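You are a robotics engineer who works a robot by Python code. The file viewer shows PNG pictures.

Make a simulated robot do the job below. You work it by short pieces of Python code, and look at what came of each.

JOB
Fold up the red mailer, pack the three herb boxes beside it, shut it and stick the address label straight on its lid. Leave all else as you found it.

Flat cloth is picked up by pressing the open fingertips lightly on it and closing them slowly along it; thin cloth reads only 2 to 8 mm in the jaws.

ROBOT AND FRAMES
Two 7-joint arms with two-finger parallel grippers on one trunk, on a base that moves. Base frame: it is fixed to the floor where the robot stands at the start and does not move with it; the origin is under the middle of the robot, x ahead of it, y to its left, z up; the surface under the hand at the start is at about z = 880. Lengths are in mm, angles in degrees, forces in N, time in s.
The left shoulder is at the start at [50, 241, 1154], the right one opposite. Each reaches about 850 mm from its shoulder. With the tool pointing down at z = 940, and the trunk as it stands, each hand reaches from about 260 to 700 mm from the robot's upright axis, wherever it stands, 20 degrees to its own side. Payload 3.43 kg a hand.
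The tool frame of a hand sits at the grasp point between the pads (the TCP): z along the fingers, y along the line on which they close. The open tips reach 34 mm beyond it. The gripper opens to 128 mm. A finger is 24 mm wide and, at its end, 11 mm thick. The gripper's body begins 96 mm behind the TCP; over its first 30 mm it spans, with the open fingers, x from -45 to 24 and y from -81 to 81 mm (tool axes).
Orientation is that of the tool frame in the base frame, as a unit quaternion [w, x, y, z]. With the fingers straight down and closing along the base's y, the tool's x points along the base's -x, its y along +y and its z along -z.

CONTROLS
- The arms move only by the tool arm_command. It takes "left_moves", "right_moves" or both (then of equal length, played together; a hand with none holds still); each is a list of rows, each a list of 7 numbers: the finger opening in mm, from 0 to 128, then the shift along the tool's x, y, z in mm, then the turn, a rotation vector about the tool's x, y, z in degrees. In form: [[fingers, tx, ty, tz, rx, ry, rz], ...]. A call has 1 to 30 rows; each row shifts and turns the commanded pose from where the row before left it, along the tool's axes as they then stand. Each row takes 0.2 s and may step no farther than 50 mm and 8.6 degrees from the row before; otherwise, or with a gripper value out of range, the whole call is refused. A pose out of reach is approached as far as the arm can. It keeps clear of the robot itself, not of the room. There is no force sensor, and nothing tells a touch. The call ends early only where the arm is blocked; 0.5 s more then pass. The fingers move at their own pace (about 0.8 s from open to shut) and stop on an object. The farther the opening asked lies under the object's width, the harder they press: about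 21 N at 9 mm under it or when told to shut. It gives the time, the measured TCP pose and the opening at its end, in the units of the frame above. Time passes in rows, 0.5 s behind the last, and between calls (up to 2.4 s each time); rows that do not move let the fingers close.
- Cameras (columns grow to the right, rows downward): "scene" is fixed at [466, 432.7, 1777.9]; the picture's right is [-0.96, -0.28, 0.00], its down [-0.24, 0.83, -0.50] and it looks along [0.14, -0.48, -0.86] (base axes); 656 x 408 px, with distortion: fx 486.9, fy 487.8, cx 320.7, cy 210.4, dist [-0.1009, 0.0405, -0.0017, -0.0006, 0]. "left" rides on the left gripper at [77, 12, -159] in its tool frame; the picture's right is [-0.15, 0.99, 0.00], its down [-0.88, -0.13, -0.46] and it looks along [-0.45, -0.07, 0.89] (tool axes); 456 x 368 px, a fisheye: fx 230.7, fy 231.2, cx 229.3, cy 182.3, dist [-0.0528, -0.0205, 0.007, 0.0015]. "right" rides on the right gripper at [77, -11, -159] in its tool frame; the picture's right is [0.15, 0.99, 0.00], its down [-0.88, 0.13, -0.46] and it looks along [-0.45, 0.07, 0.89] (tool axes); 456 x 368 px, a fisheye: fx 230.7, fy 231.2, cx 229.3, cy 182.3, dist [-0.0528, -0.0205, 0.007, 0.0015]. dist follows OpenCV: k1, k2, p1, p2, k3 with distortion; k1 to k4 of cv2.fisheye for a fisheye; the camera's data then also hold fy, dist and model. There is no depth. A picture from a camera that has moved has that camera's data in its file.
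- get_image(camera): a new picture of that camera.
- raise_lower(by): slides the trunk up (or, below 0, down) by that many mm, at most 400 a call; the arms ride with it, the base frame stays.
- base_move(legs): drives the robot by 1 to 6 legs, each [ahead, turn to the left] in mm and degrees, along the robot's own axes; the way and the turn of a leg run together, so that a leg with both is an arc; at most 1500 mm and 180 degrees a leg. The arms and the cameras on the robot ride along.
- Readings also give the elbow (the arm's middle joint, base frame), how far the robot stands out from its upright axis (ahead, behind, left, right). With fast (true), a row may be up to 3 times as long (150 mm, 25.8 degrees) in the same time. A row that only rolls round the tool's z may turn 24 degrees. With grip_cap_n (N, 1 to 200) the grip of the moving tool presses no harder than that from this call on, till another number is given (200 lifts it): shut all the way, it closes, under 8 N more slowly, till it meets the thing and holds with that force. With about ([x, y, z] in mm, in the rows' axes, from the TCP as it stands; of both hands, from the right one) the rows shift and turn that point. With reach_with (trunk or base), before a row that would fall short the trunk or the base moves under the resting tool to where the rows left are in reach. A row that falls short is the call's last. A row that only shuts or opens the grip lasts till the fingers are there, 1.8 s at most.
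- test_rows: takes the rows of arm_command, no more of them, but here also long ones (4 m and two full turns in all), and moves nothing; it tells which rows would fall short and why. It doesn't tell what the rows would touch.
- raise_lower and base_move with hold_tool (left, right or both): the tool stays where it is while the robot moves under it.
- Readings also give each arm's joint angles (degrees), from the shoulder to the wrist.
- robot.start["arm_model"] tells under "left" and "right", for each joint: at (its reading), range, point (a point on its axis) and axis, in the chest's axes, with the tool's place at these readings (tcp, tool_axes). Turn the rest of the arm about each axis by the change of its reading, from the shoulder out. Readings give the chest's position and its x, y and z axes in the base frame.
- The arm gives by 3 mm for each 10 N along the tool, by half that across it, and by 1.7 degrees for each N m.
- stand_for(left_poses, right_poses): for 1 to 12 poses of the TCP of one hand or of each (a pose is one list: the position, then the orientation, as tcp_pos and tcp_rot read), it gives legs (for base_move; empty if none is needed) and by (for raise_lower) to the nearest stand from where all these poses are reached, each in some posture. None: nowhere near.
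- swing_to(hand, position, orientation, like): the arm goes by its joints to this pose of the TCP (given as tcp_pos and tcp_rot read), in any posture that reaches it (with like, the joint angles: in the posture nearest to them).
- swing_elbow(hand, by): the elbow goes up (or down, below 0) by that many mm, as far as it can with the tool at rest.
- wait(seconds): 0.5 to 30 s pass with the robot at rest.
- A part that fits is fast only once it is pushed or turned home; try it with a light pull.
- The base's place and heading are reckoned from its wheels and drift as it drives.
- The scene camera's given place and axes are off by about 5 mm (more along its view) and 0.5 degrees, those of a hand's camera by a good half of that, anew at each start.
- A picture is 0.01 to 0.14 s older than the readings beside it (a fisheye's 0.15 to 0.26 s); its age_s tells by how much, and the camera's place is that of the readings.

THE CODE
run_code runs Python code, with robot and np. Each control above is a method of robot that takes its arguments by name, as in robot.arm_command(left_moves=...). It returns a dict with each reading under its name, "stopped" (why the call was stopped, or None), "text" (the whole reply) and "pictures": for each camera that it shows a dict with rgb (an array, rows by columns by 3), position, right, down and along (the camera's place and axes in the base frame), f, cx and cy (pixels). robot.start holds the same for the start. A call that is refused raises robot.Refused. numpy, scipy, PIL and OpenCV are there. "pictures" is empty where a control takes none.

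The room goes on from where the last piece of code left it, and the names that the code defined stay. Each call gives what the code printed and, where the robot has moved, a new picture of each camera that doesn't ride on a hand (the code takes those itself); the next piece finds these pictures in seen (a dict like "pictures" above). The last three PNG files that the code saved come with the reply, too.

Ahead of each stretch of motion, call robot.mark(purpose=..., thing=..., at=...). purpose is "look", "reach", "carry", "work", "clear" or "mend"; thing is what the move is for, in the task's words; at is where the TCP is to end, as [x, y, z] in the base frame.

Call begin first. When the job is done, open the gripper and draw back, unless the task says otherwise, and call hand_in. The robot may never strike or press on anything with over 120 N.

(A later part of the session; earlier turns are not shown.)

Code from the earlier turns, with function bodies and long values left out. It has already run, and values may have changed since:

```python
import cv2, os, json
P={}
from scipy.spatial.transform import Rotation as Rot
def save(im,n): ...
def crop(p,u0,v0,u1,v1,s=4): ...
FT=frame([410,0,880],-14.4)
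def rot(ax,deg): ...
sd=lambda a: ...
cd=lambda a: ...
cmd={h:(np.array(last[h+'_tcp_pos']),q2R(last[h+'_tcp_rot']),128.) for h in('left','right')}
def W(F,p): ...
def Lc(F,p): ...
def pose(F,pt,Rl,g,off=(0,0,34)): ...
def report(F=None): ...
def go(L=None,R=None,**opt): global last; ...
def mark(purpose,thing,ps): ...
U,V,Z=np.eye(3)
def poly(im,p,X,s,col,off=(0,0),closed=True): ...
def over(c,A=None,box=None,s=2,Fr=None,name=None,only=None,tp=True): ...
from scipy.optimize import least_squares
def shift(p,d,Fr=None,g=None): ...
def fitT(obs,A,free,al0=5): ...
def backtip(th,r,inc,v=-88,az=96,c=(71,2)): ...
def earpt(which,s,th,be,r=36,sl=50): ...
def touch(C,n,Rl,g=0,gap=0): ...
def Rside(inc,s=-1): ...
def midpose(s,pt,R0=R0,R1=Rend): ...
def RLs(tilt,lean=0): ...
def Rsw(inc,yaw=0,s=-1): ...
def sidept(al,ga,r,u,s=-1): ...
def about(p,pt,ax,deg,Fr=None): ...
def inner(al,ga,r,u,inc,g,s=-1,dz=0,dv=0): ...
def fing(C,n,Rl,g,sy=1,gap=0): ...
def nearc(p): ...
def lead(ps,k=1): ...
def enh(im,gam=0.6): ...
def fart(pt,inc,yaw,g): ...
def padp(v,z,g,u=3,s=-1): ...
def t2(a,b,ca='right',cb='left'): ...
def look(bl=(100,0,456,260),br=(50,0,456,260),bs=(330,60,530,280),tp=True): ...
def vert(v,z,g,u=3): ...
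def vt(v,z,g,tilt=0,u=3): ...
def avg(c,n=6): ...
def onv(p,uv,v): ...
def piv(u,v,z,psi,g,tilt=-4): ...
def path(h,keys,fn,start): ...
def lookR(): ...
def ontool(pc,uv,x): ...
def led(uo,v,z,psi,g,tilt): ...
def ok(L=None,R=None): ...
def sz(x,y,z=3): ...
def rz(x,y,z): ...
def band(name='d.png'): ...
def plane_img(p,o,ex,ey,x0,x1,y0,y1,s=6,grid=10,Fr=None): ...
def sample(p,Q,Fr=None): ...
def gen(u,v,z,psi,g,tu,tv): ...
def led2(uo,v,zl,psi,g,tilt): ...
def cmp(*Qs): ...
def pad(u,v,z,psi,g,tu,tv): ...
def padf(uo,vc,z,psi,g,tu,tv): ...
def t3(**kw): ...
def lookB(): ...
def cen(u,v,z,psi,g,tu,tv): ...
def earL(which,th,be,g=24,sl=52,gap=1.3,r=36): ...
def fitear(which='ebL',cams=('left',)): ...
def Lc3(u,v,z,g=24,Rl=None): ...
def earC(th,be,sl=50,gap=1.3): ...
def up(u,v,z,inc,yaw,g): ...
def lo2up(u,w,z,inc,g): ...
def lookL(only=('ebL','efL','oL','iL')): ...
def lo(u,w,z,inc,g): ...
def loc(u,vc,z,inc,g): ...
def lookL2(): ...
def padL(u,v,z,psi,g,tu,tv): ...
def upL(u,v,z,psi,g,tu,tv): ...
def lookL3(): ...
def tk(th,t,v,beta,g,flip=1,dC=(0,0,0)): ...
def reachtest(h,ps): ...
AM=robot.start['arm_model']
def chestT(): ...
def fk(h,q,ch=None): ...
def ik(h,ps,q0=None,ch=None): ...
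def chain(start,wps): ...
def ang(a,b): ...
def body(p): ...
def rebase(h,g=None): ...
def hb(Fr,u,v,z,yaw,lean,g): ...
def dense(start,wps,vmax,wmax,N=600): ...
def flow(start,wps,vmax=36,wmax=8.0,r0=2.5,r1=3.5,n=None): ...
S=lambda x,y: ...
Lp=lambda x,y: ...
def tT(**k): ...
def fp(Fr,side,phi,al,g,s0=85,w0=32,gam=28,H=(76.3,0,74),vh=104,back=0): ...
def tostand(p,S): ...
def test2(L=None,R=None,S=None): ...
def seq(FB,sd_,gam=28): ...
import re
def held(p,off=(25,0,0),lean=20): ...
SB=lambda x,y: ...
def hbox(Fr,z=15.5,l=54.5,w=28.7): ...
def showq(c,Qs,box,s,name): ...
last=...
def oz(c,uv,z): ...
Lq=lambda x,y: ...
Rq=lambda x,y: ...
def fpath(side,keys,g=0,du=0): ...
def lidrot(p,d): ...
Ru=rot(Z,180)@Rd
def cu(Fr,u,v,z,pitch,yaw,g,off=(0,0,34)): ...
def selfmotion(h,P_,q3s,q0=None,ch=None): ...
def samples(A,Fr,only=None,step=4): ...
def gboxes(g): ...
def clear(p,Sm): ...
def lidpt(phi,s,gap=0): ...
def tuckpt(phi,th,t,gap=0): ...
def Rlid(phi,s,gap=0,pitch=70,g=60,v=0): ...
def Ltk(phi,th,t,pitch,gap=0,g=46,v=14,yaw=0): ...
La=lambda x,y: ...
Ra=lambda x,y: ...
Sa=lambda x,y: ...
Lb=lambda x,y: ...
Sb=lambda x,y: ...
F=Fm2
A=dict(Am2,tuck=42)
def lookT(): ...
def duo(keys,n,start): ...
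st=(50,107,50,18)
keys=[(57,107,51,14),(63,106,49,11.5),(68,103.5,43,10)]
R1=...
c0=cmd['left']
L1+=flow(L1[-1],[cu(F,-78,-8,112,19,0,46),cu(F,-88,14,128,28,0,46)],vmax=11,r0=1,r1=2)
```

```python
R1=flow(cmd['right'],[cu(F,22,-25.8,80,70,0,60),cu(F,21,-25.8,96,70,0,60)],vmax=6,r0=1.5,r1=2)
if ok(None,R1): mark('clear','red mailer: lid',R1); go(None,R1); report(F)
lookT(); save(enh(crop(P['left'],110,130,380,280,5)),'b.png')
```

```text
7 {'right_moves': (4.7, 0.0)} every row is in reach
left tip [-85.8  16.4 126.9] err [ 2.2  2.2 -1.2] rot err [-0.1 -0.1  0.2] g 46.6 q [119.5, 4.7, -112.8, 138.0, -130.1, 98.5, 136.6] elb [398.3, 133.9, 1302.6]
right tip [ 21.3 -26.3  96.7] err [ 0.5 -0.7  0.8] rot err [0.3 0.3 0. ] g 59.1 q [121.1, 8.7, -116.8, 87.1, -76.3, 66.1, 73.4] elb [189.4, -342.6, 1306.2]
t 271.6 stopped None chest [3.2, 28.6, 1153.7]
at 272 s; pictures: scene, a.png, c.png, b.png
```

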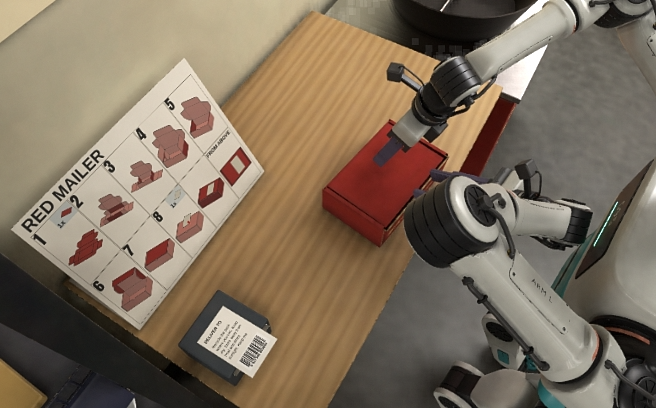

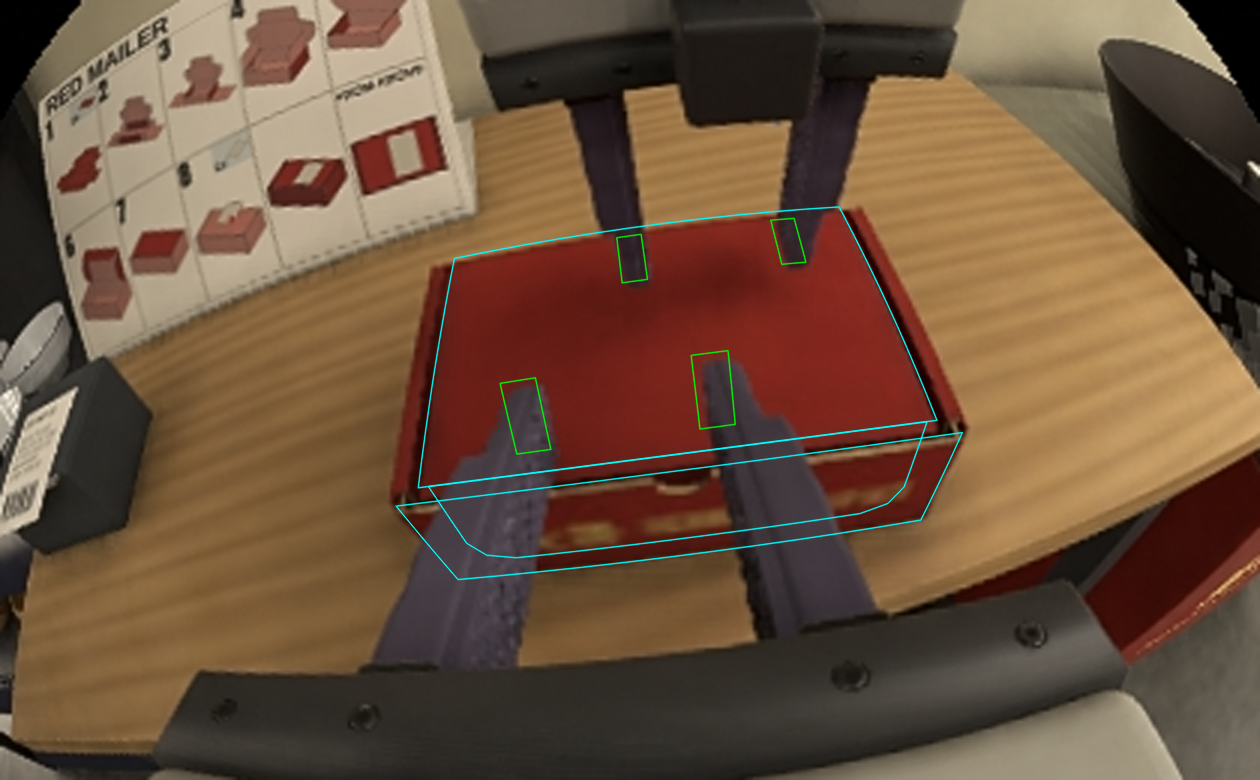

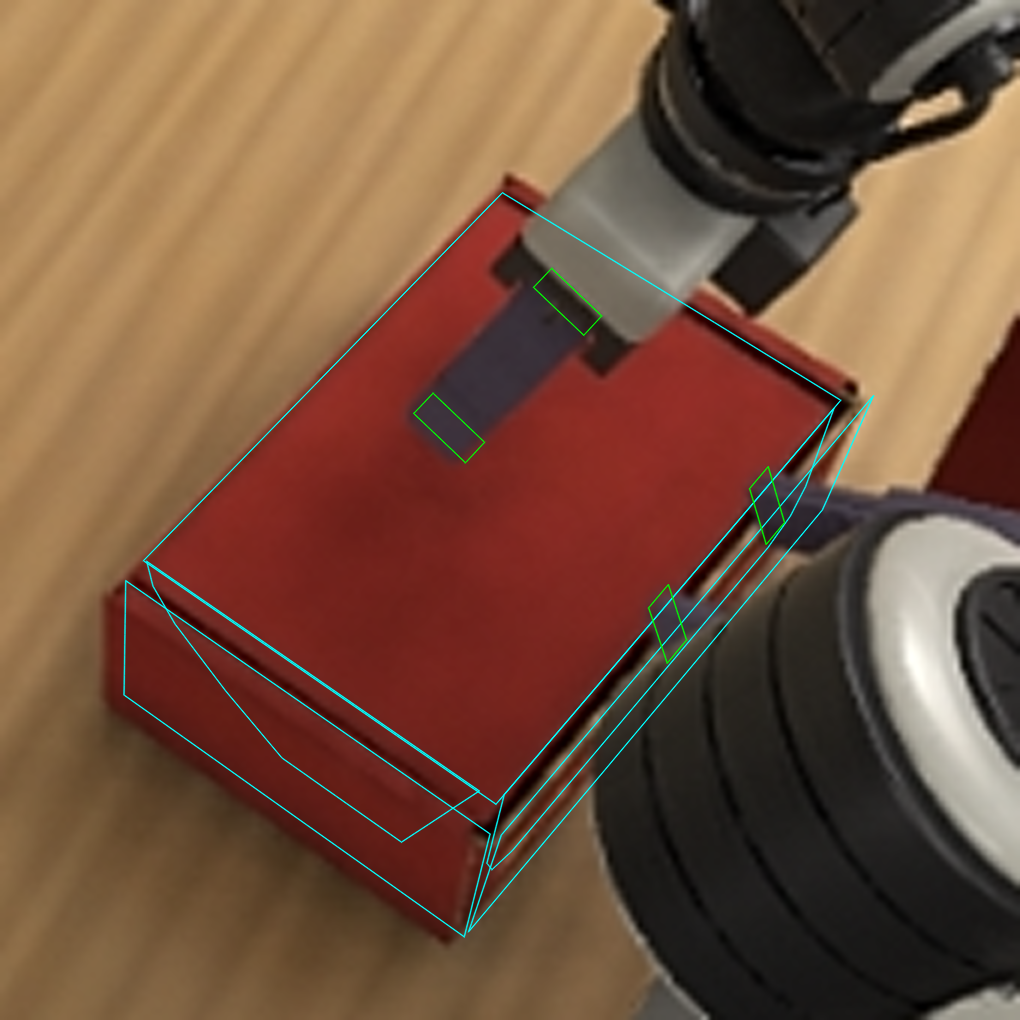

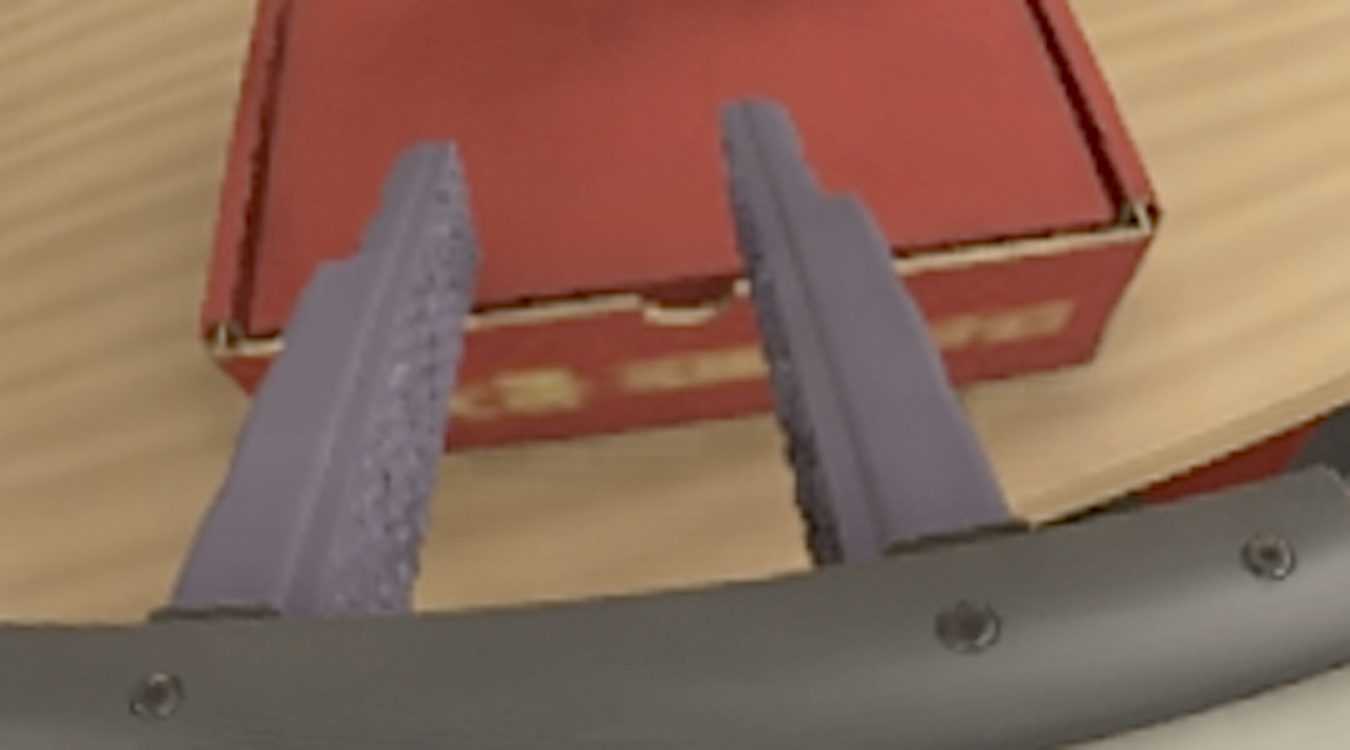

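```python
src4=np.float32([(360,215),(525,180),(545,270),(385,303)]); dst=np.float32([(-116.5,76),(116.5,76),(116.5,-76),(-116.5,-76)])
Hm=cv2.getPerspectiveTransform(src4,dst); q=cv2.perspectiveTransform(np.float32([[(430,210),(483,199),(499,270),(444,279)]]),Hm)[0]; print(q,q.mean(0))
for c in ('left','scene'): avg(c,10)
src4=np.float32([(431,272),(568,265),(572,352),(431,367)]); Hm=cv2.getPerspectiveTransform(src4,dst); q=cv2.perspectiveTransform(np.float32([[(488,281),(533,278),(536,346),(490,350)]]),Hm)[0]; print(q,q.mean(0))
save(cv2.resize(P['scene']['rgb'][135:250,160:275],None,fx=9,fy=9,interpolation=cv2.INTER_LANCZOS4),'a.png')
save(cv2.resize(P['left']['rgb'][40:130,75:180],None,fx=10,fy=10,interpolation=cv2.INTER_LANCZOS4),'b.png')
save(cv2.resize(P['left']['rgb'][135:230,10:85],None,fx=10,fy=10,interpolation=cv2.INTER_LANCZOS4),'c.png')
```

```text
[[-20.5  60.5]
 [ 54.4  60.1]
 [ 53.1 -60.2]
 [-25.8 -56.2]] [15.3  1.1]
[[-24.6  55.7]
 [ 52.5  56.4]
 [ 53.7 -59.7]
 [-23.5 -58.7]] [14.5 -1.6]
at 272 s; pictures: a.png, b.png, c.png
```

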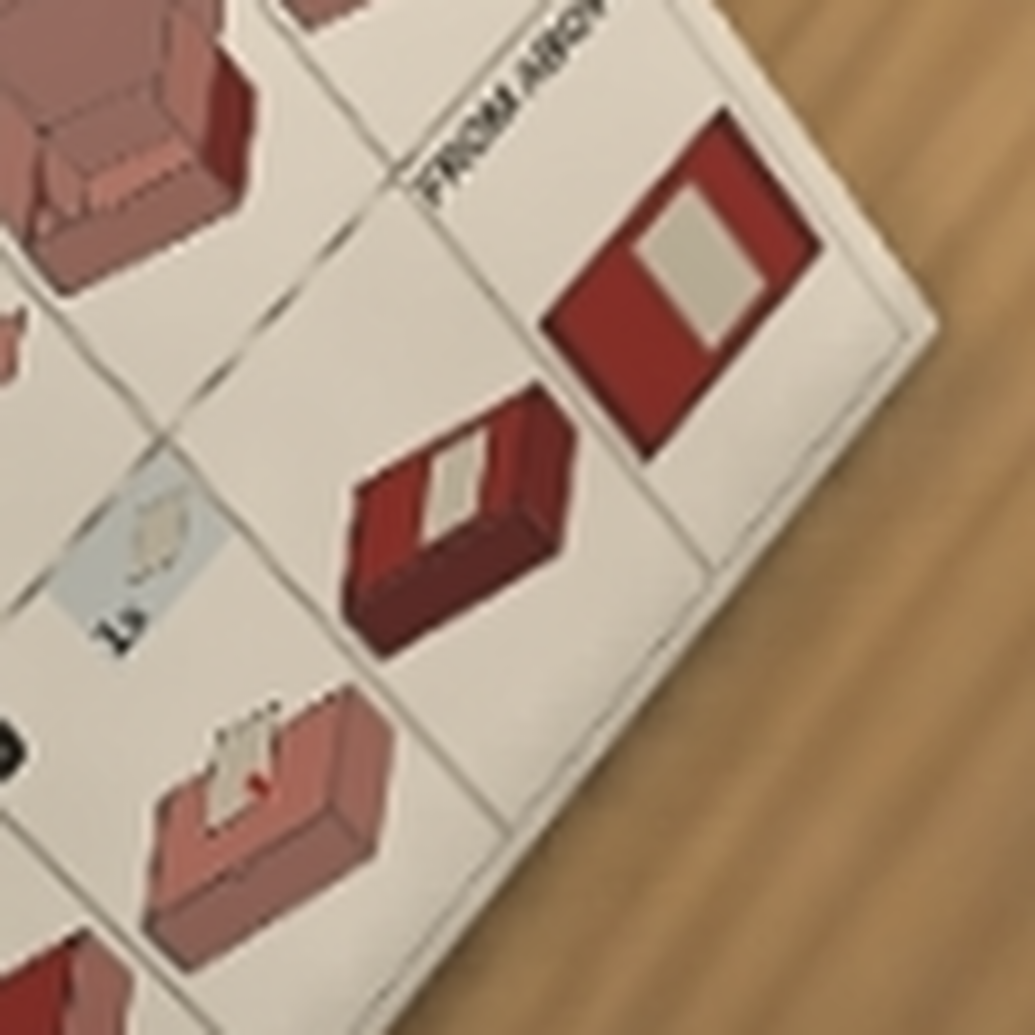

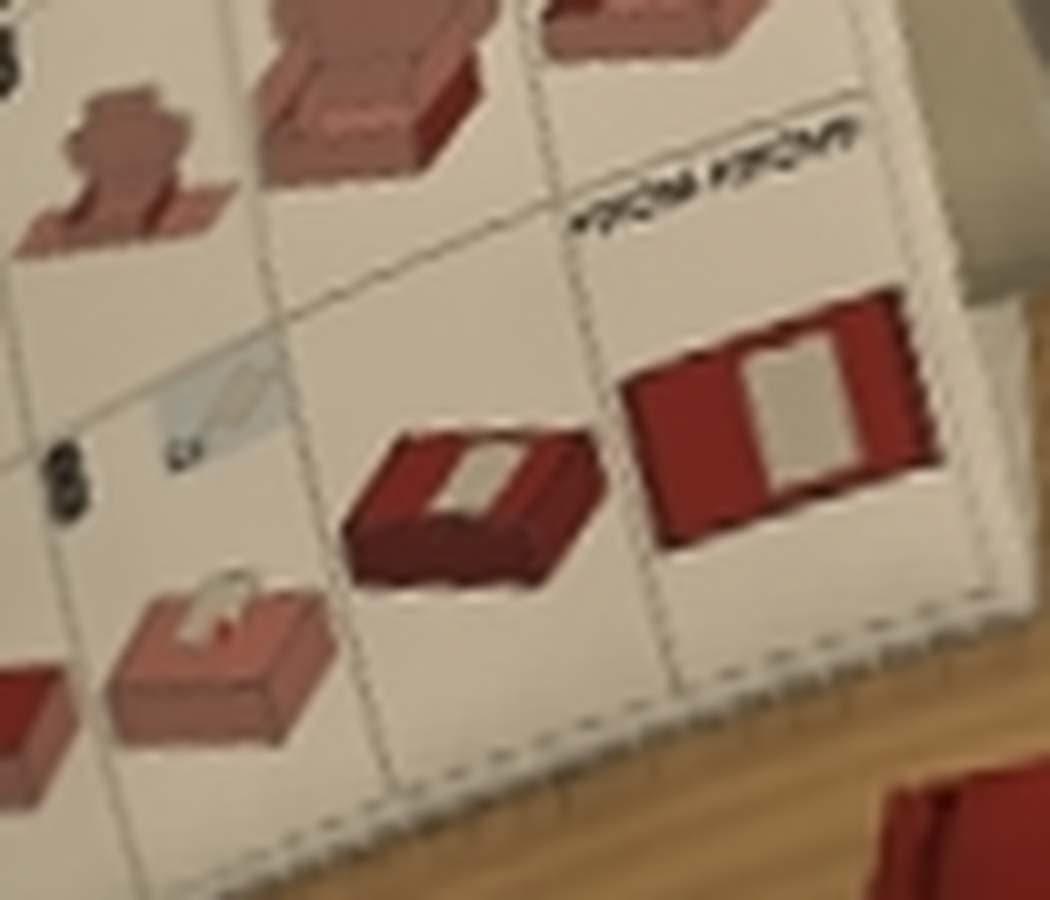

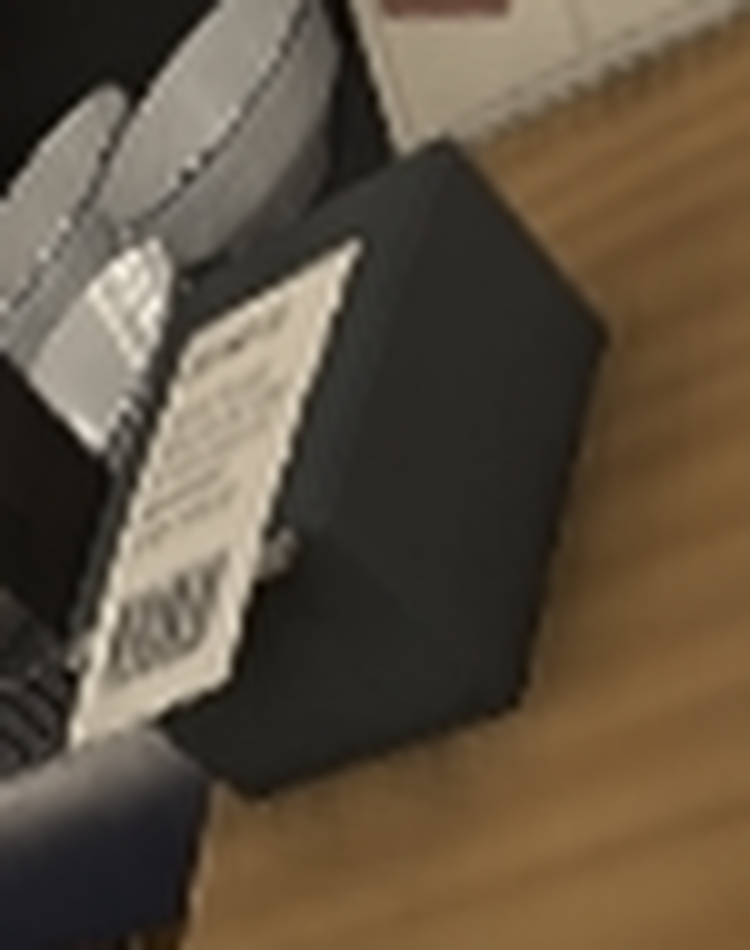

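```python
def lab(Fr,u,v,z,pitch,yaw,g,roll=90,off=(0,0,34)):
    "hand pointing along +u, pitched down; roll 90 = jaws one above the other, camera on the right"
    return pose(Fr,[u,v,z],rot(Z,yaw)@rot(V,pitch)@rot(U,roll)@rot(V,-90)@Ru,g,off)
print(FT[1].T@lab(FT,0,0,0,8,0,0)[1])
Lw=[lab(FT,55,60,150,30,-5,36,roll=30),lab(FT,75,230,110,18,0,30,roll=72),lab(FT,105,312,81,8,0,26),lab(FT,141,312,76,8,0,26),lab(FT,138,312,105,20,0,0),lab(FT,90,250,140,15,0,0),lab(FT,70,50,140,14,-5,0),lab(F,-45,-15,120,12,0,0),lab(F,-41,-15,87,9,0,0),lab(F,-70,-15,95,12,0,20)]
print(test2(Lw,None))
for q,e in ik('left',Lw): print(np.round(q),round(e,1))
print(test2(None,[cu(F,40,-120,130,75,0,30),cu(F,60,-15,80,80,0,30),cu(F,-50,-15,76,80,0,30)]))
```

```text
[[ 0.  -0.1  1. ]
 [-1.  -0.   0. ]
 [ 0.  -1.  -0.1]]
left hand would fall short: row 1, 2, 3, 4, 5, 6, 7, 8 (row 1: joint 4 at its end (1 is at the shoulder); short by 126.0 mm and 21.0 degrees; another posture of the arm reaches the last pose; with reach_with the robot looks for a place from which the rows are in reach)
[ 137.   36. -123.  144. -116.   82.   85.] 45.4
[ 129.  135. -144.  144. -164.   29.  -29.] 41.4
[ 135.  147. -145.  135. -164.   21.  -59.] 1.8
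[ 146.  147. -147.  130. -149.   26.  -76.] 9.8
[ 140.  128. -140.  136. -151.   44.  -53.] 0.1
[ 135.  136. -138.  144. -149.   35.  -58.] 32.4
[ 118.    7. -141.  144. -149.  115.   65.] 44.8
[ 119.  -12. -127.  128. -142.  103.   59.] 0.0
[ 111.  -16. -134.  124. -147.  108.   63.] 0.0
[ 115.  -16. -129.  129. -141.  109.   64.] 0.0
every row is in reach
at 272 s; pictures: scene
```

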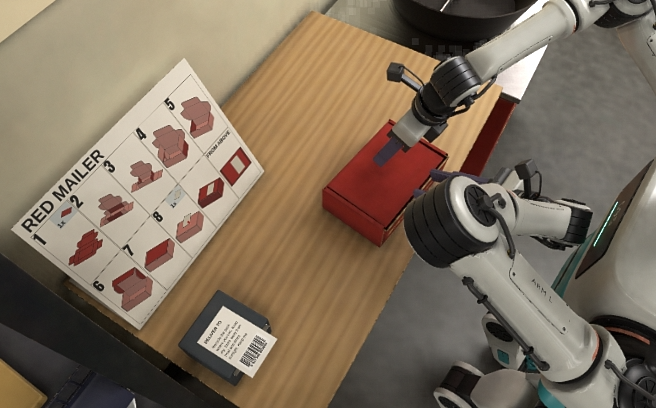

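```python
x,y,h=last['robot x, y, heading']; S0=np.r_[Lc(FT,[x,y,880])[:2],h+14.4]; print(S0)
def backS(d,turn=0):
    c=S0[2]+turn/2; return (S0[0]-d*cd(c),S0[1]-d*sd(c),S0[2]+turn)
def short(t): return [re.sub(r'\(1 is at the shoulder\)|would fall short','',l)[:125] for l in t.split('\n')]
for back,turn in ((0,0),(60,0),(100,0),(140,0),(100,8),(140,8)):
  for tp in (18,40):
    Lw=[lab(FT,75,60,150,tp+5,0,36,roll=30),lab(FT,90,220,125,tp-4,8,30,roll=72),lab(FT,105,312,81,8,0,26),lab(FT,141,312,76,8,0,26),lab(FT,138,312,105,20,0,0),lab(FT,110,220,150,tp,8,0),lab(FT,90,50,160,tp,-5,0),lab(F,-45,-15,120,16,0,0),lab(F,-41,-15,87,9,0,0),lab(F,-70,-15,95,12,0,20)]
    print(back,turn,tp,short(test2(Lw,None,S=backS(back,turn))))
  print('   R',[short(test2(None,[cu(F,40,-120,130,pp,0,30),cu(F,60,-15,80,pp,0,30),cu(F,-50,-15,76,pp,0,30)],S=backS(back,turn))) for pp in (75,60)])
```

```text
[-403.9  -73.2   -8.2]
0 0 18 ['left hand : row 1, 2, 3, 4, 5, 6, 7, 8 (row 1: joint 4 at its end ; short by 114.0 mm and 19.0 degrees; another posture of th']
0 0 40 ['left hand : row 2, 3, 4, 5, 6, 7 (row 2: joint 4 at its end ; short by 136.0 mm and 33.0 degrees; another posture of the arm ']
   R [['every row is in reach'], ['every row is in reach']]
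60 0 18 ['left hand : row 2, 3, 4, 5, 6, 7 (row 2: joint 4 at its end ; short by 128.0 mm and 33.0 degrees; another posture of the arm ']
60 0 40 ['left hand : row 3, 4, 5 (row 3: joint 5 at its end ; short by 74.0 mm and 23.0 degrees; another posture of the arm reaches th']
   R [['every row is in reach'], ['every row is in reach']]
100 0 18 ['left hand : row 2, 3, 4, 5, 6, 7 (row 2: joint 3, 5 at its end ; short by 74.0 mm and 18.0 degrees; another posture of the ar']
100 0 40 ['left hand : row 3, 4, 5 (row 3: joint 5 at its end ; short by 70.0 mm and 22.0 degrees; another posture of the arm reaches th']
   R [["right hand : row 2 (row 2: the arm would meet the robot's body; short by 12.0 mm and 0.0 degrees; another posture of the arm "], ['every row is in reach']]
140 0 18 ['left hand : row 2, 3, 4, 5, 6 (row 2: joint 3, 5 at its end ; short by 65.0 mm and 16.0 degrees; another posture of the arm r']
140 0 40 ['left hand : row 3, 4, 5 (row 3: joint 5 at its end ; short by 68.0 mm and 21.0 degrees; another posture of the arm reaches th']
   R [['right hand : row 2, 3 (row 2: joint 4 at its end ; short by 109.0 mm and 0.0 degrees; another posture of the arm reaches the '], ['every row is in reach']]
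100 8 18 ['left hand : row 2, 3, 4, 5, 6 (row 2: joint 3, 5 at its end ; short by 62.0 mm and 16.0 degrees; another posture of the arm r']
100 8 40 ['left hand : row 3, 4, 5 (row 3: joint 5 at its end ; short by 67.0 mm and 21.0 degrees; another posture of the arm reaches th']
   R [['every row is in reach'], ['every row is in reach']]
140 8 18 ['left hand : row 2, 3, 4, 5, 6 (row 2: joint 3, 5 at its end ; short by 54.0 mm and 14.0 degrees; another posture of the arm r']
140 8 40 ['left hand : row 3, 4, 5 (row 3: joint 5 at its end ; short by 65.0 mm and 20.0 degrees; another posture of the arm reaches th']
   R [['right hand : row 2 (row 2: the arm is stretched; short by 25.0 mm and 0.0 degrees; another posture of the arm reaches the las'], ['every row is in reach']]
at 272 s; pictures: scene
```

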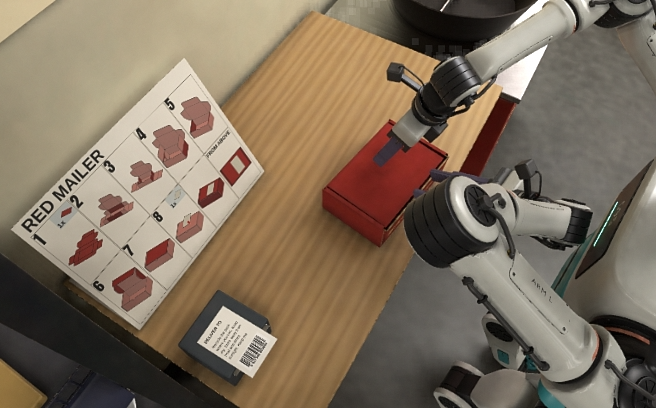

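```python
def allik(h,P_,ch=None,n=60,q3=None):
    rg=np.array(AM[h]['range']); ch=ch or chestT(); rs=np.random.RandomState(0); out=[]
    for q3 in (-140,-120,-100,-80,-60,-40,-20,0):
        for i in range(8):
            q=rs.uniform(rg[:,0],rg[:,1]); q[2]=q3; q[0]=rs.uniform(20,120); q[1]=rs.uniform(0,80)
            def res(x):
                p,R_,_=fk(h,x,ch); return np.r_[p-P_[0],3*np.degrees(Rot.from_matrix(R_@P_[1].T).as_rotvec()),x[2]-q3]
            s=least_squares(res,q,bounds=(rg[:,0],rg[:,1]),max_nfev=40)
            if s.cost<.5 and not any(np.abs(s.x-o).max()<3 for o in out): out.append(s.x)
    return out
PA=lab(FT,141,312,76,8,0,26); PC=lab(F,-41,-15,87,9,0,0); PB=lab(FT,115,130,115,10,0,0)
for nme,P_ in (('A',PA),('B',PB),('C',PC)):
    print(nme)
    for q in allik('left',P_): print('   ',np.round(q),'elb',np.round(Lc(FT,fk('left',q)[2][3])))
```

```text
A
    [ 106.  109. -140.  130.  -43.  -38. -155.] elb [-356.  464.  234.]
    [ 106.  109. -140.  130.  137.   38.   25.] elb [-356.  464.  234.]
    [  81.  103. -120.  130.  -47.  -45. -145.] elb [-328.  469.  273.]
    [  81.  103. -120.  130.  133.   45.   35.] elb [-328.  469.  273.]
    [  58.  101. -100.  130.  132.   49.   40.] elb [-310.  468.  293.]
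    [  58.  101. -100.  130.  -48.  -49. -140.] elb [-310.  468.  293.]
    [ 35. 101. -80. 130. 131.  52.  44.] elb [-294.  466.  310.]
    [  35.  101.  -80.  130.  -49.  -52. -136.] elb [-294.  466.  310.]
    [ 12. 103. -60. 130. 131.  56.  49.] elb [-275.  461.  328.]
    [  12.  103.  -60.  130.  -49.  -56. -131.] elb [-275.  461.  328.]
    [-14. 109. -40. 130. 132.  63.  56.] elb [-239.  447.  357.]
    [ -14.  109.  -40.  130.  -48.  -63. -124.] elb [-239.  447.  357.]
B
C
    [  62.   12. -100.  124.  157.  113.    1.] elb [-45. 164. 124.]
    [ 36.  12. -80. 124. 137.  99. -22.] elb [-130.  176.   26.]
    [ 36.  12. -80. 124. -43. -99. 158.] elb [-130.  176.   26.]
    [  9.   2. -60. 124. 123.  76. -41.] elb [-262.  143.  -32.]
    [  9.   2. -60. 124. -57. -76. 139.] elb [-262.  143.  -32.]
at 272 s; pictures: none, as the robot has not moved
```

```python
def allik(h,P_,ch=None,zs=(400,330,260,190,120,50,-10)):
    rg=np.array(AM[h]['range']); ch=ch or chestT(); rs=np.random.RandomState(0); out=[]
    for ez in zs:
        for i in range(10):
            q=rs.uniform(rg[:,0],rg[:,1]); q[0]=rs.uniform(0,120); q[1]=rs.uniform(0,90); q[2]=rs.uniform(-130,0); q[3]=110
            def res(x):
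                p,R_,pt=fk(h,x,ch); return np.r_[p-P_[0],3*np.degrees(Rot.from_matrix(R_@P_[1].T).as_rotvec()),.3*(pt[3][2]-880-ez)]
            s=least_squares(res,q,bounds=(rg[:,0],rg[:,1]),max_nfev=40)
            if s.cost<.5 and not any(np.abs(s.x-o).max()<3 for o in out): out.append(s.x)
    return out
PB=lab(FT,150,130,115,10,0,0)
for back in (0,80):
  for nme,P_ in (('A',PA),('B',PB),('C',PC)):
    print(back,nme)
    for q in allik('left',tostand(P_,backS(back))): print('   ',np.round(q),'elb',np.round(Lc(FT,fk('left',q)[2][3])))
```

```text
0 A
    [ -38.  126.  -28.  130.  -45.  -78. -110.] elb [-162.  396.  400.]
    [-38. 126. -28. 130. 135.  78.  70.] elb [-162.  396.  400.]
    [  10.  103.  -58.  130.  -49.  -57. -131.] elb [-273.  460.  330.]
    [ 10. 103. -58. 130. 131.  57.  49.] elb [-273.  460.  330.]
    [  91.  105. -129.  130.  -46.  -43. -148.] elb [-338.  468.  260.]
    [  91.  105. -129.  130.  134.   43.   32.] elb [-338.  468.  260.]
    [-45.  48.  28. 130. -15. -24. 159.] elb [-410.  412.  120.]
    [ -33.   32.   30.  130. -161.   25.  -67.] elb [-418.  349.   50.]
    [-21.  14.  35. 130.  42. -37.  76.] elb [-395.  258.  -10.]
0 B
    [ -55.  143.   17.  143.   -6.  -93. -127.] elb [-77. 309. 400.]
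    [ 113.   55. -147.  143.  -12.  -90. -147.] elb [-106.  379.  330.]
    [  88.   67. -119.  143.  163.   86.   17.] elb [-140.  413.  260.]
    [  88.   67. -119.  143.  -17.  -86. -163.] elb [-140.  413.  260.]
    [ 48.  69. -76. 143. 161.  81.   2.] elb [-178.  423.  190.]
    [ 17.  60. -42. 143. 159.  75. -13.] elb [-219.  409.  120.]
    [ 17.  60. -41. 143. -21. -75. 167.] elb [-219.  409.  120.]
    [  1.  45. -22. 143. 159.  69. -31.] elb [-263.  367.   50.]
    [  1.  45. -22. 143. -21. -69. 149.] elb [-264.  367.   50.]
    [ -6.  25. -10. 143. 163.  62. -54.] elb [-308.  284.  -10.]
    [ -6.  25. -10. 143. -17. -62. 126.] elb [-308.  284.  -10.]
0 C
    [ 119.  -23. -137.  124. -139.  101.   72.] elb [-88. -10. 398.]
    [ 119.  -23. -137.  124.   41. -101. -108.] elb [-88. -10. 398.]
    [ 103.   -8. -129.  124. -156.  113.   52.] elb [-29.  56. 330.]
    [ 103.   -8. -129.  124.   24. -113. -128.] elb [-29.  56. 330.]
    [ 61.  12. -99. 124. 156. 113.  -0.] elb [-48. 165. 120.]
    [  43.   13.  -86.  124.  -38. -103.  164.] elb [-103.  176.   50.]
    [ 22.   8. -70. 124. 129.  88. -32.] elb [-191.  166.  -10.]
    [ 22.   8. -70. 124. -51. -88. 148.] elb [-191.  166.  -10.]
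    [-16. -18. -45. 124. -65. -48. 122.] elb [-400.   62.  -10.]
80 A
    [ -48.  134.  -13.  119.  -34.  -72. -104.] elb [-117.  359.  400.]
    [-48. 134. -13. 119. 146.  72.  76.] elb [-117.  359.  400.]
    [ -41.  107.   -3.  119.  -38.  -55. -129.] elb [-202.  441.  330.]
    [-41. 107.  -3. 119. 142.  55.  51.] elb [-202.  441.  330.]
    [  41.   89.  -73.  119.  -36.  -44. -148.] elb [-254.  462.  260.]
    [ 41.  89. -74. 119. 144.  44.  32.] elb [-254.  462.  260.]
    [ -26.   74.    2.  119.  -29.  -36. -169.] elb [-293.  456.  190.]
    [-26.  74.   2. 119. 151.  36.  11.] elb [-293.  456.  190.]
    [-22.  59.   8. 119. 164.  30. -15.] elb [-319.  429.  121.]
    [-22.  59.   9. 119. -15. -30. 164.] elb [-319.  428.  120.]
    [-16.  42.  15. 119.   8. -28. 127.] elb [-332.  373.   50.]
    [  -8.   22.   24.  119. -151.   36.  -92.] elb [-321.  285.  -10.]
    [ -8.  22.  24. 119.  29. -36.  88.] elb [-321.  285.  -10.]
80 B
    [ 110.   51. -139.  128.   -6.  -78. -148.] elb [-90. 362. 330.]
    [  88.   60. -112.  128.  -10.  -76. -164.] elb [-114.  392.  260.]
    [ 32.  55. -48. 128. -15. -69. 165.] elb [-170.  385.  120.]
    [ 17.  41. -27. 128. -15. -65. 147.] elb [-204.  342.   50.]
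    [  9.  22. -12. 128. -14. -59. 123.] elb [-240.  258.  -10.]
80 C
    [ 119.  -18. -144.  113. -146.   88.   67.] elb [-73.  13. 400.]
    [ 119.  -18. -144.  113.   34.  -88. -114.] elb [-73.  13. 400.]
    [ 103.   -1. -130.  113. -163.   99.   45.] elb [-19.  93. 330.]
    [ 103.   -1. -130.  113.   17.  -99. -135.] elb [-19.  93. 330.]
    [  89.    8. -118.  113.    3. -102. -152.] elb [ -8. 139. 260.]
    [  75.   13. -105.  113.   -9. -101. -168.] elb [-18. 168. 190.]
    [ 60.  15. -90. 113. 158.  97.  -3.] elb [-49. 182. 120.]
    [ 42.  13. -74. 113. -34. -88. 162.] elb [-103.  178.   50.]
    [ 22.   3. -55. 113. 135.  74. -36.] elb [-192.  141.  -10.]
    [ 22.   3. -55. 113. -45. -74. 144.] elb [-192.  141.  -10.]
    [ -3. -22. -34. 113. -55. -45. 117.] elb [-333.   33.  -10.]
at 272 s; pictures: none, as the robot has not moved
```

```python
def desc(p,Fr=FT):
    z=Fr[1].T@p[1][:,2]; yaw=np.degrees(np.arctan2(z[1],z[0])); pit=np.degrees(np.arcsin(-z[2])); R0=(rot(Z,yaw)@rot(V,pit)).T@Fr[1].T@p[1]
    return np.round(Lc(Fr,p[0]+34*p[1][:,2])),round(pit),round(yaw),round(np.degrees(np.arctan2(-R0[1,0],R0[2,0])))
pre=lab(FT,103,312,82,8,0,26)
tail=[pre,PA,lab(FT,140,312,108,18,0,0),lab(FT,150,220,135,16,0,0),lab(FT,160,120,135,16,0,0),lab(FT,135,0,130,16,-4,0),lab(F,-42,-15,118,14,0,0),PC,lab(F,-66,-15,98,15,0,20)]
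print(desc(cmd['left']))
for back in (0,50,80):
 for nm,Ws in (('a',[lab(FT,40,-40,160,45,-18,40,roll=15),lab(FT,50,70,160,55,-32,36,roll=25),lab(FT,55,170,125,48,-44,30,roll=45),lab(FT,85,250,100,30,-27,28,roll=70),lab(FT,98,295,86,15,-9,26,roll=84)]),
              ('b',[lab(FT,50,-40,160,45,-15,40,roll=20),lab(FT,70,70,160,55,-25,36,roll=40),lab(FT,70,180,125,50,-30,30,roll=60),lab(FT,85,260,100,32,-22,28,roll=76),lab(FT,98,297,86,15,-7,26,roll=86)])):
    print(back,nm,short(test2(Ws+tail,None,S=backS(back))))
    if back==0:
        for q,e in ik('left',Ws+tail): print('    ',np.round(q),round(e,1))
```

```text
(array([  33., -105.,  128.]), 28, -9, 0)
0 a ['left hand : row 11, 12, 13, 14 (row 11: joint 1, 2 at its end ; short by 21.0 mm and 1.0 degrees; another posture of the arm ']
     [ 126.   39. -103.  142. -111.   77.   83.] 0.0
     [122.  72. -98. 137. -91.  72.  19.] 0.0
     [ 116.  102. -102.  132.  -81.   62.  -49.] 0.0
     [ 109.  121. -111.  133.  -92.   33.  -79.] 0.0
     [ 127.  138. -135.  136. -137.   23.  -68.] 0.1
     [ 135.  147. -145.  136. -164.   21.  -59.] 1.9
     [ 146.  147. -147.  130. -149.   26.  -76.] 9.8
     [ 142.  131. -141.  136. -152.   42.  -55.] 0.1
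     [ 140.  104. -147.  143. -164.   55.  -20.] 16.7
     [ 130.   46. -147.  143. -164.   82.   35.] 14.6
     [ 119.   23. -135.  140. -160.   95.   45.] 0.1
     [ 117.   -9. -126.  128. -142.  102.   56.] 0.0
     [ 111.  -15. -134.  124. -147.  108.   62.] 0.0
     [ 117.  -14. -127.  129. -139.  105.   62.] 0.0
0 b ['left hand : row 7, 9, 10, 11, 12, 13, 14 (row 7: joint 2, 3, 5 at its end ; short by 30.0 mm and 0.0 degrees; another posture']
     [ 126.   37. -104.  140. -111.   78.   80.] 0.0
     [ 123.   68. -101.  135.  -94.   73.   13.] 0.0
     [ 116.   98. -100.  136.  -93.   65.  -41.] 0.0
     [ 107.  120. -108.  135. -102.   36.  -72.] 0.0
     [ 128.  139. -137.  137. -143.   25.  -64.] 0.1
     [ 135.  147. -145.  136. -164.   21.  -59.] 1.9
     [ 146.  147. -147.  130. -149.   26.  -76.] 9.8
     [ 142.  131. -141.  136. -152.   42.  -55.] 0.1
     [ 140.  104. -147.  143. -164.   55.  -20.] 16.7
     [ 130.   46. -147.  143. -164.   82.   35.] 14.6
     [ 119.   23. -135.  140. -160.   95.   45.] 0.1
     [ 117.   -9. -126.  128. -142.  102.   56.] 0.0
     [ 111.  -15. -134.  124. -147.  108.   62.] 0.0
     [ 117.  -14. -127.  129. -139.  105.   62.] 0.0
50 a ['left hand : row 11, 12, 13, 14 (row 11: joint 1, 2 at its end ; short by 18.0 mm and 0.0 degrees; another posture of the arm ']
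50 b ['left hand : row 6, 7, 8, 9, 10, 11, 12, 13, 14 (row 6: joint 3, 5 at its end ; short by 12.0 mm and 8.0 degrees; another post']
80 a ['left hand : row 6, 7, 8, 9, 10, 11, 12, 13, 14 (row 6: joint 3, 5 at its end ; short by 17.0 mm and 13.0 degrees; another pos']
80 b ['left hand : row 5, 6, 7, 8, 9, 10, 11, 12, 13, 14 (row 5: joint 3, 5 at its end ; short by 4.0 mm and 2.0 degrees; another po']
at 272 s; pictures: scene
```

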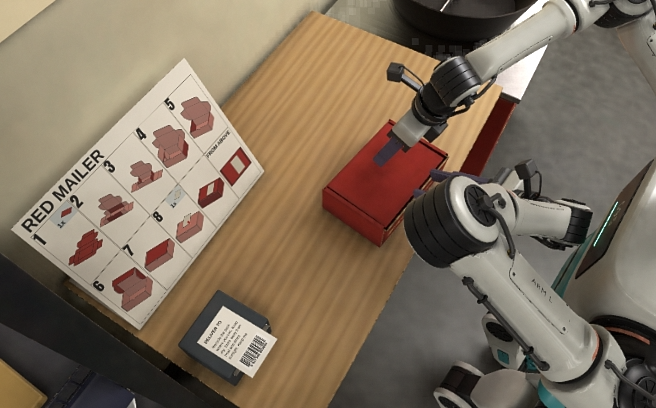

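```python
var={'a':[lab(FT,40,70,160,55,-30,36,roll=25),lab(FT,50,170,125,48,-44,30,roll=45),lab(FT,85,250,100,30,-27,28,roll=70),lab(FT,98,295,86,15,-9,26,roll=84)],
     'c':[lab(FT,30,70,155,48,-25,36,roll=25),lab(FT,45,170,125,38,-42,30,roll=50),lab(FT,75,245,100,22,-32,28,roll=74),lab(FT,96,295,86,11,-11,26,roll=86)],
     'd':[lab(FT,20,90,150,42,-15,36,roll=30),lab(FT,50,200,115,32,-25,30,roll=60),lab(FT,85,275,92,17,-14,28,roll=80)]}
tail=[pre,PA,lab(FT,138,312,108,18,0,0),lab(FT,125,220,130,16,0,0),lab(FT,120,120,130,16,-2,0),lab(FT,105,0,128,16,-5,0),lab(F,-42,-15,118,14,0,0),PC,lab(F,-66,-15,98,15,0,20)]
for back,turn in ((60,20),(100,15),(100,22),(140,15),(140,22),(180,15)):
  for nm,Ws in var.items():
    print(back,turn,nm,len(Ws),short(test2(Ws+tail,None,S=backS(back,turn))))
```

```text
60 20 a 4 ['left hand : row 8, 9, 10, 11, 12, 13 (row 8: joint 5 at its end ; short by 31.0 mm and 1.0 degrees; another posture of the ar']
60 20 c 4 ['every row is in reach']
60 20 d 3 ['left hand : row 7, 8, 9, 10, 11, 12 (row 7: joint 5 at its end ; short by 31.0 mm and 1.0 degrees; another posture of the arm']
100 15 a 4 ['left hand : row 8, 9, 10, 11, 12, 13 (row 8: joint 5 at its end ; short by 34.0 mm and 1.0 degrees; another posture of the ar']
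100 15 c 4 ['every row is in reach']
100 15 d 3 ['left hand : row 7, 8, 9, 10, 11, 12 (row 7: joint 5 at its end ; short by 34.0 mm and 1.0 degrees; another posture of the arm']
100 22 a 4 ['left hand : row 1, 2, 8, 9, 10, 11, 12, 13 (row 1: the arm would meet the other arm; short by 47.0 mm and 22.0 degrees; anoth']
100 22 c 4 ['left hand : row 1 (row 1: the arm would meet the other arm; short by 17.0 mm and 8.0 degrees; another posture of the arm reac']
100 22 d 3 ['left hand : row 7, 8, 9, 10, 11, 12 (row 7: joint 5 at its end ; short by 28.0 mm and 1.0 degrees; another posture of the arm']
140 15 a 4 ['left hand : row 8, 9, 10, 11, 12, 13 (row 8: joint 5 at its end ; short by 33.0 mm and 1.0 degrees; another posture of the ar']
140 15 c 4 ['every row is in reach']
140 15 d 3 ['left hand : row 7, 8, 9, 10, 11, 12 (row 7: joint 5 at its end ; short by 33.0 mm and 1.0 degrees; another posture of the arm']
140 22 a 4 ['left hand : row 1, 2, 8, 9, 10, 11, 12, 13 (row 1: the arm would meet the other arm; short by 83.0 mm and 30.0 degrees; anoth']
140 22 c 4 ['left hand : row 1, 2, 10, 11, 12, 13 (row 1: the arm would meet the other arm; short by 58.0 mm and 20.0 degrees; another pos']
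140 22 d 3 ['left hand : row 1, 7, 8, 9, 10, 11, 12 (row 1: the arm would meet the other arm; short by 23.0 mm and 8.0 degrees; another po']
180 15 a 4 ['left hand : row 8, 9, 10, 11, 12, 13 (row 8: joint 5 at its end ; short by 30.0 mm and 1.0 degrees; another posture of the ar']
180 15 c 4 ['left hand : row 10, 11, 12, 13 (row 10: the arm would meet the other arm; short by 58.0 mm and 1.0 degrees; another posture o']
180 15 d 3 ['left hand : row 7, 8, 9, 10, 11, 12 (row 7: joint 5 at its end ; short by 30.0 mm and 1.0 degrees; another posture of the arm']
at 272 s; pictures: scene
```

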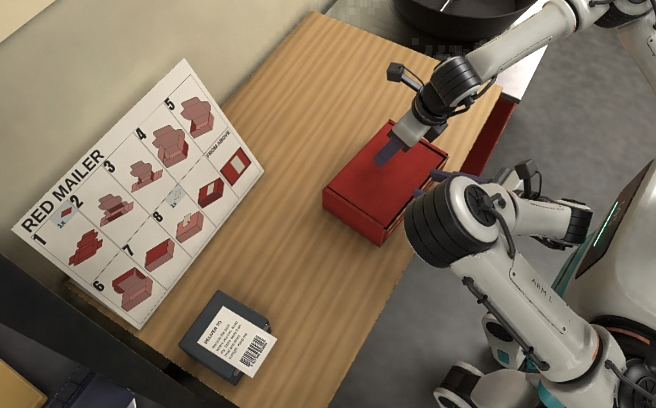

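```python
robot.mark(purpose='reach',thing='address label',at=[float(a) for a in pre[0]])
last=robot.base_move(legs=[[-100,15]],hold_tool='right'); print(last['stopped'],last['robot x, y, heading']); rebase('left',46); rebase('right',60); report(FT)
x,y,h=last['robot x, y, heading']; print(Lc(FT,[x,y,880]),h+14.4, desc(cmd['left']))
for c in ('left','right','scene'): avg(c,4)
over('left',A,s=3,box=(0,30,456,290),name='a.png',only=('lid','front','oL','oR')); over('right',A,s=3,box=(20,40,440,290),name='b.png',only=('back','oR','oL','lid'))
Wc=var['c']
L1=flow(cmd['left'],Wc+[pre],vmax=30,wmax=7.8); print(len(L1))
print(short(test2(L1[1::2]+tail,None)))
if len(L1)<=30: ok(L1)
```

```text
None [-94.6, 53.6, -7.5]
left tip [-70.2  10.7 127.2] err [0. 0. 0.] rot err [0. 0. 0.] g 46.6 q [120.0, 4.6, -112.8, 137.7, -129.4, 98.1, 136.4] elb [261.0, 256.4, 1301.9]
right tip [ 135.4 -163.9   96.4] err [0. 0. 0.] rot err [0. 0. 0.] g 59.1 q [119.1, 21.4, -123.0, 78.1, -76.8, 67.7, 66.2] elb [173.7, -321.7, 1287.8]
t 274.9 stopped None chest [-93.1, 54.2, 1153.0]
[-502.1  -73.6    0. ] 6.9 (array([-70.,  11., 127.]), 28, 7, 0)
24
['every row is in reach']
24 {'left_moves': (27.5, 7.5)} every row is in reach
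at 275 s; pictures: scene, a.png, b.png
```

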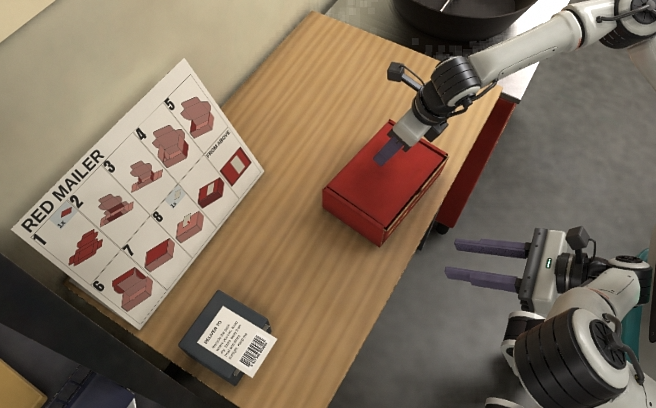

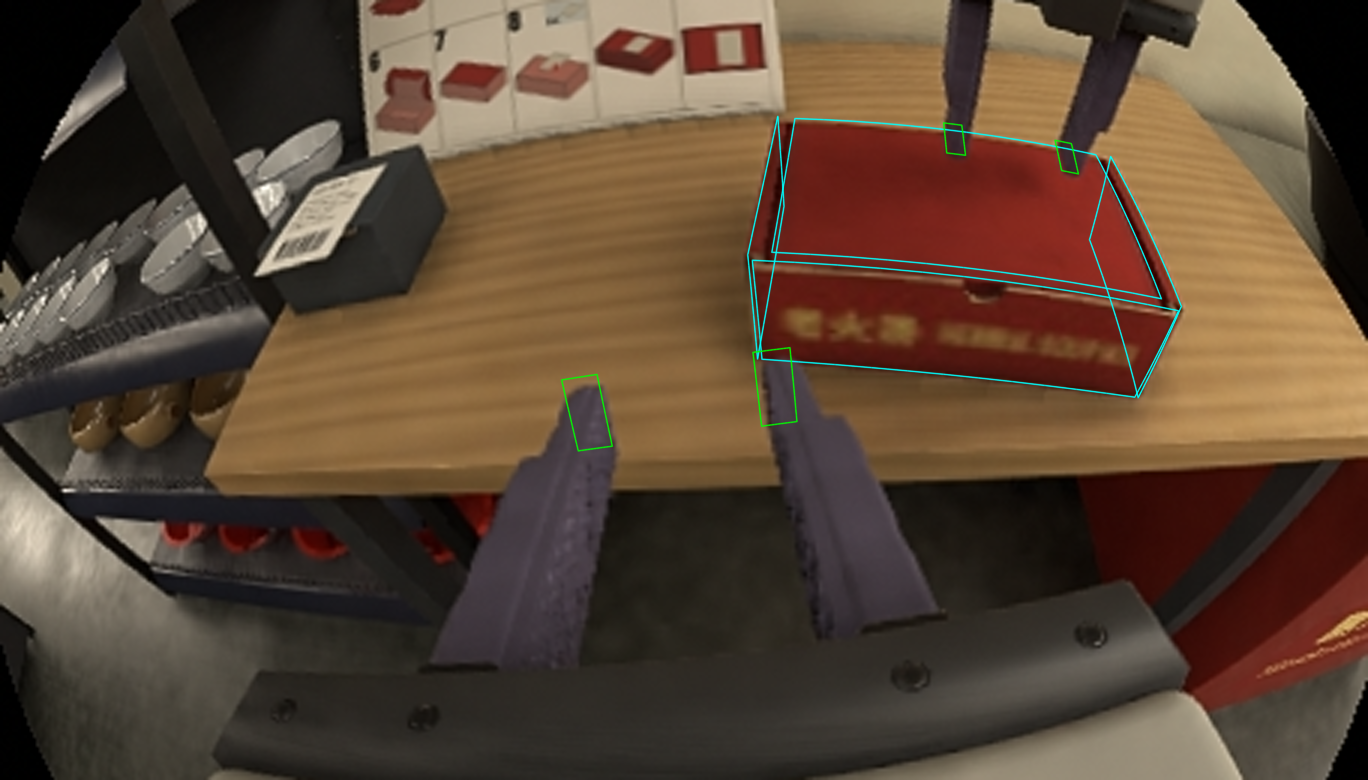

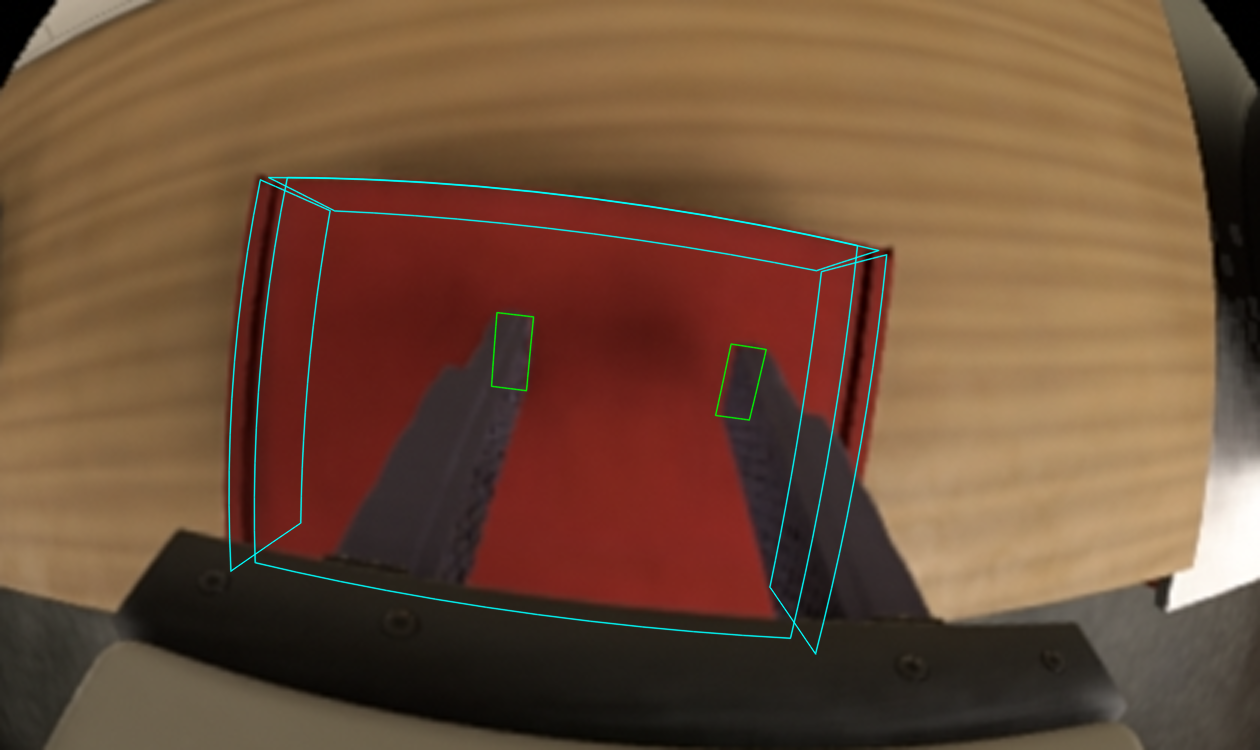

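```python
R1=flow(cmd['right'],[cu(F,42,-15,150,68,0,40)],n=10)
if ok(L1,R1): mark('reach','address label',L1); go(L1,R1); report(FT)
for c in ('left','right','scene'): avg(c,5)
LBq=np.array([W(FT,p) for p in ((239,275.6,76),(123.3,275.5,76),(123.3,352.6,76),(239.5,352.8,76))])
def showl(c,Qs,box,s,name):
    im=over(c,None,s=s,box=box)
    for Q in Qs: poly(im,P[c],Q,s,(0,255,255),box[:2])
    save(im,name)
showl('left',[LBq],(120,60,340,260),5,'a.png'); showl('scene',[LBq],(170,275,340,405),6,'b.png')
print(short(test2(tail[1:],None)))
```

```text
24 {'left_moves': (27.5, 7.5), 'right_moves': (7.9, 0.3)} every row is in reach
left tip [101.6 311.6  82.2] err [-1.4 -0.4  0.3] rot err [-0.2  0.1  0.1] g 26.4 q [101.1, 64.3, -133.6, 111.8, -32.1, -45.6, -141.0] elb [169.8, 538.1, 1166.6]
right tip [ 158.  -153.9  150.1] err [ 1.  -0.2  0.1] rot err [0.1 0.  0.3] g 40.3 q [121.2, 17.7, -120.1, 69.0, -74.4, 73.0, 60.7] elb [176.0, -302.7, 1297.9]
t 280.1 stopped None chest [-94.3, 55.3, 1150.9]
['every row is in reach']
at 280 s; pictures: scene, a.png, b.png
```

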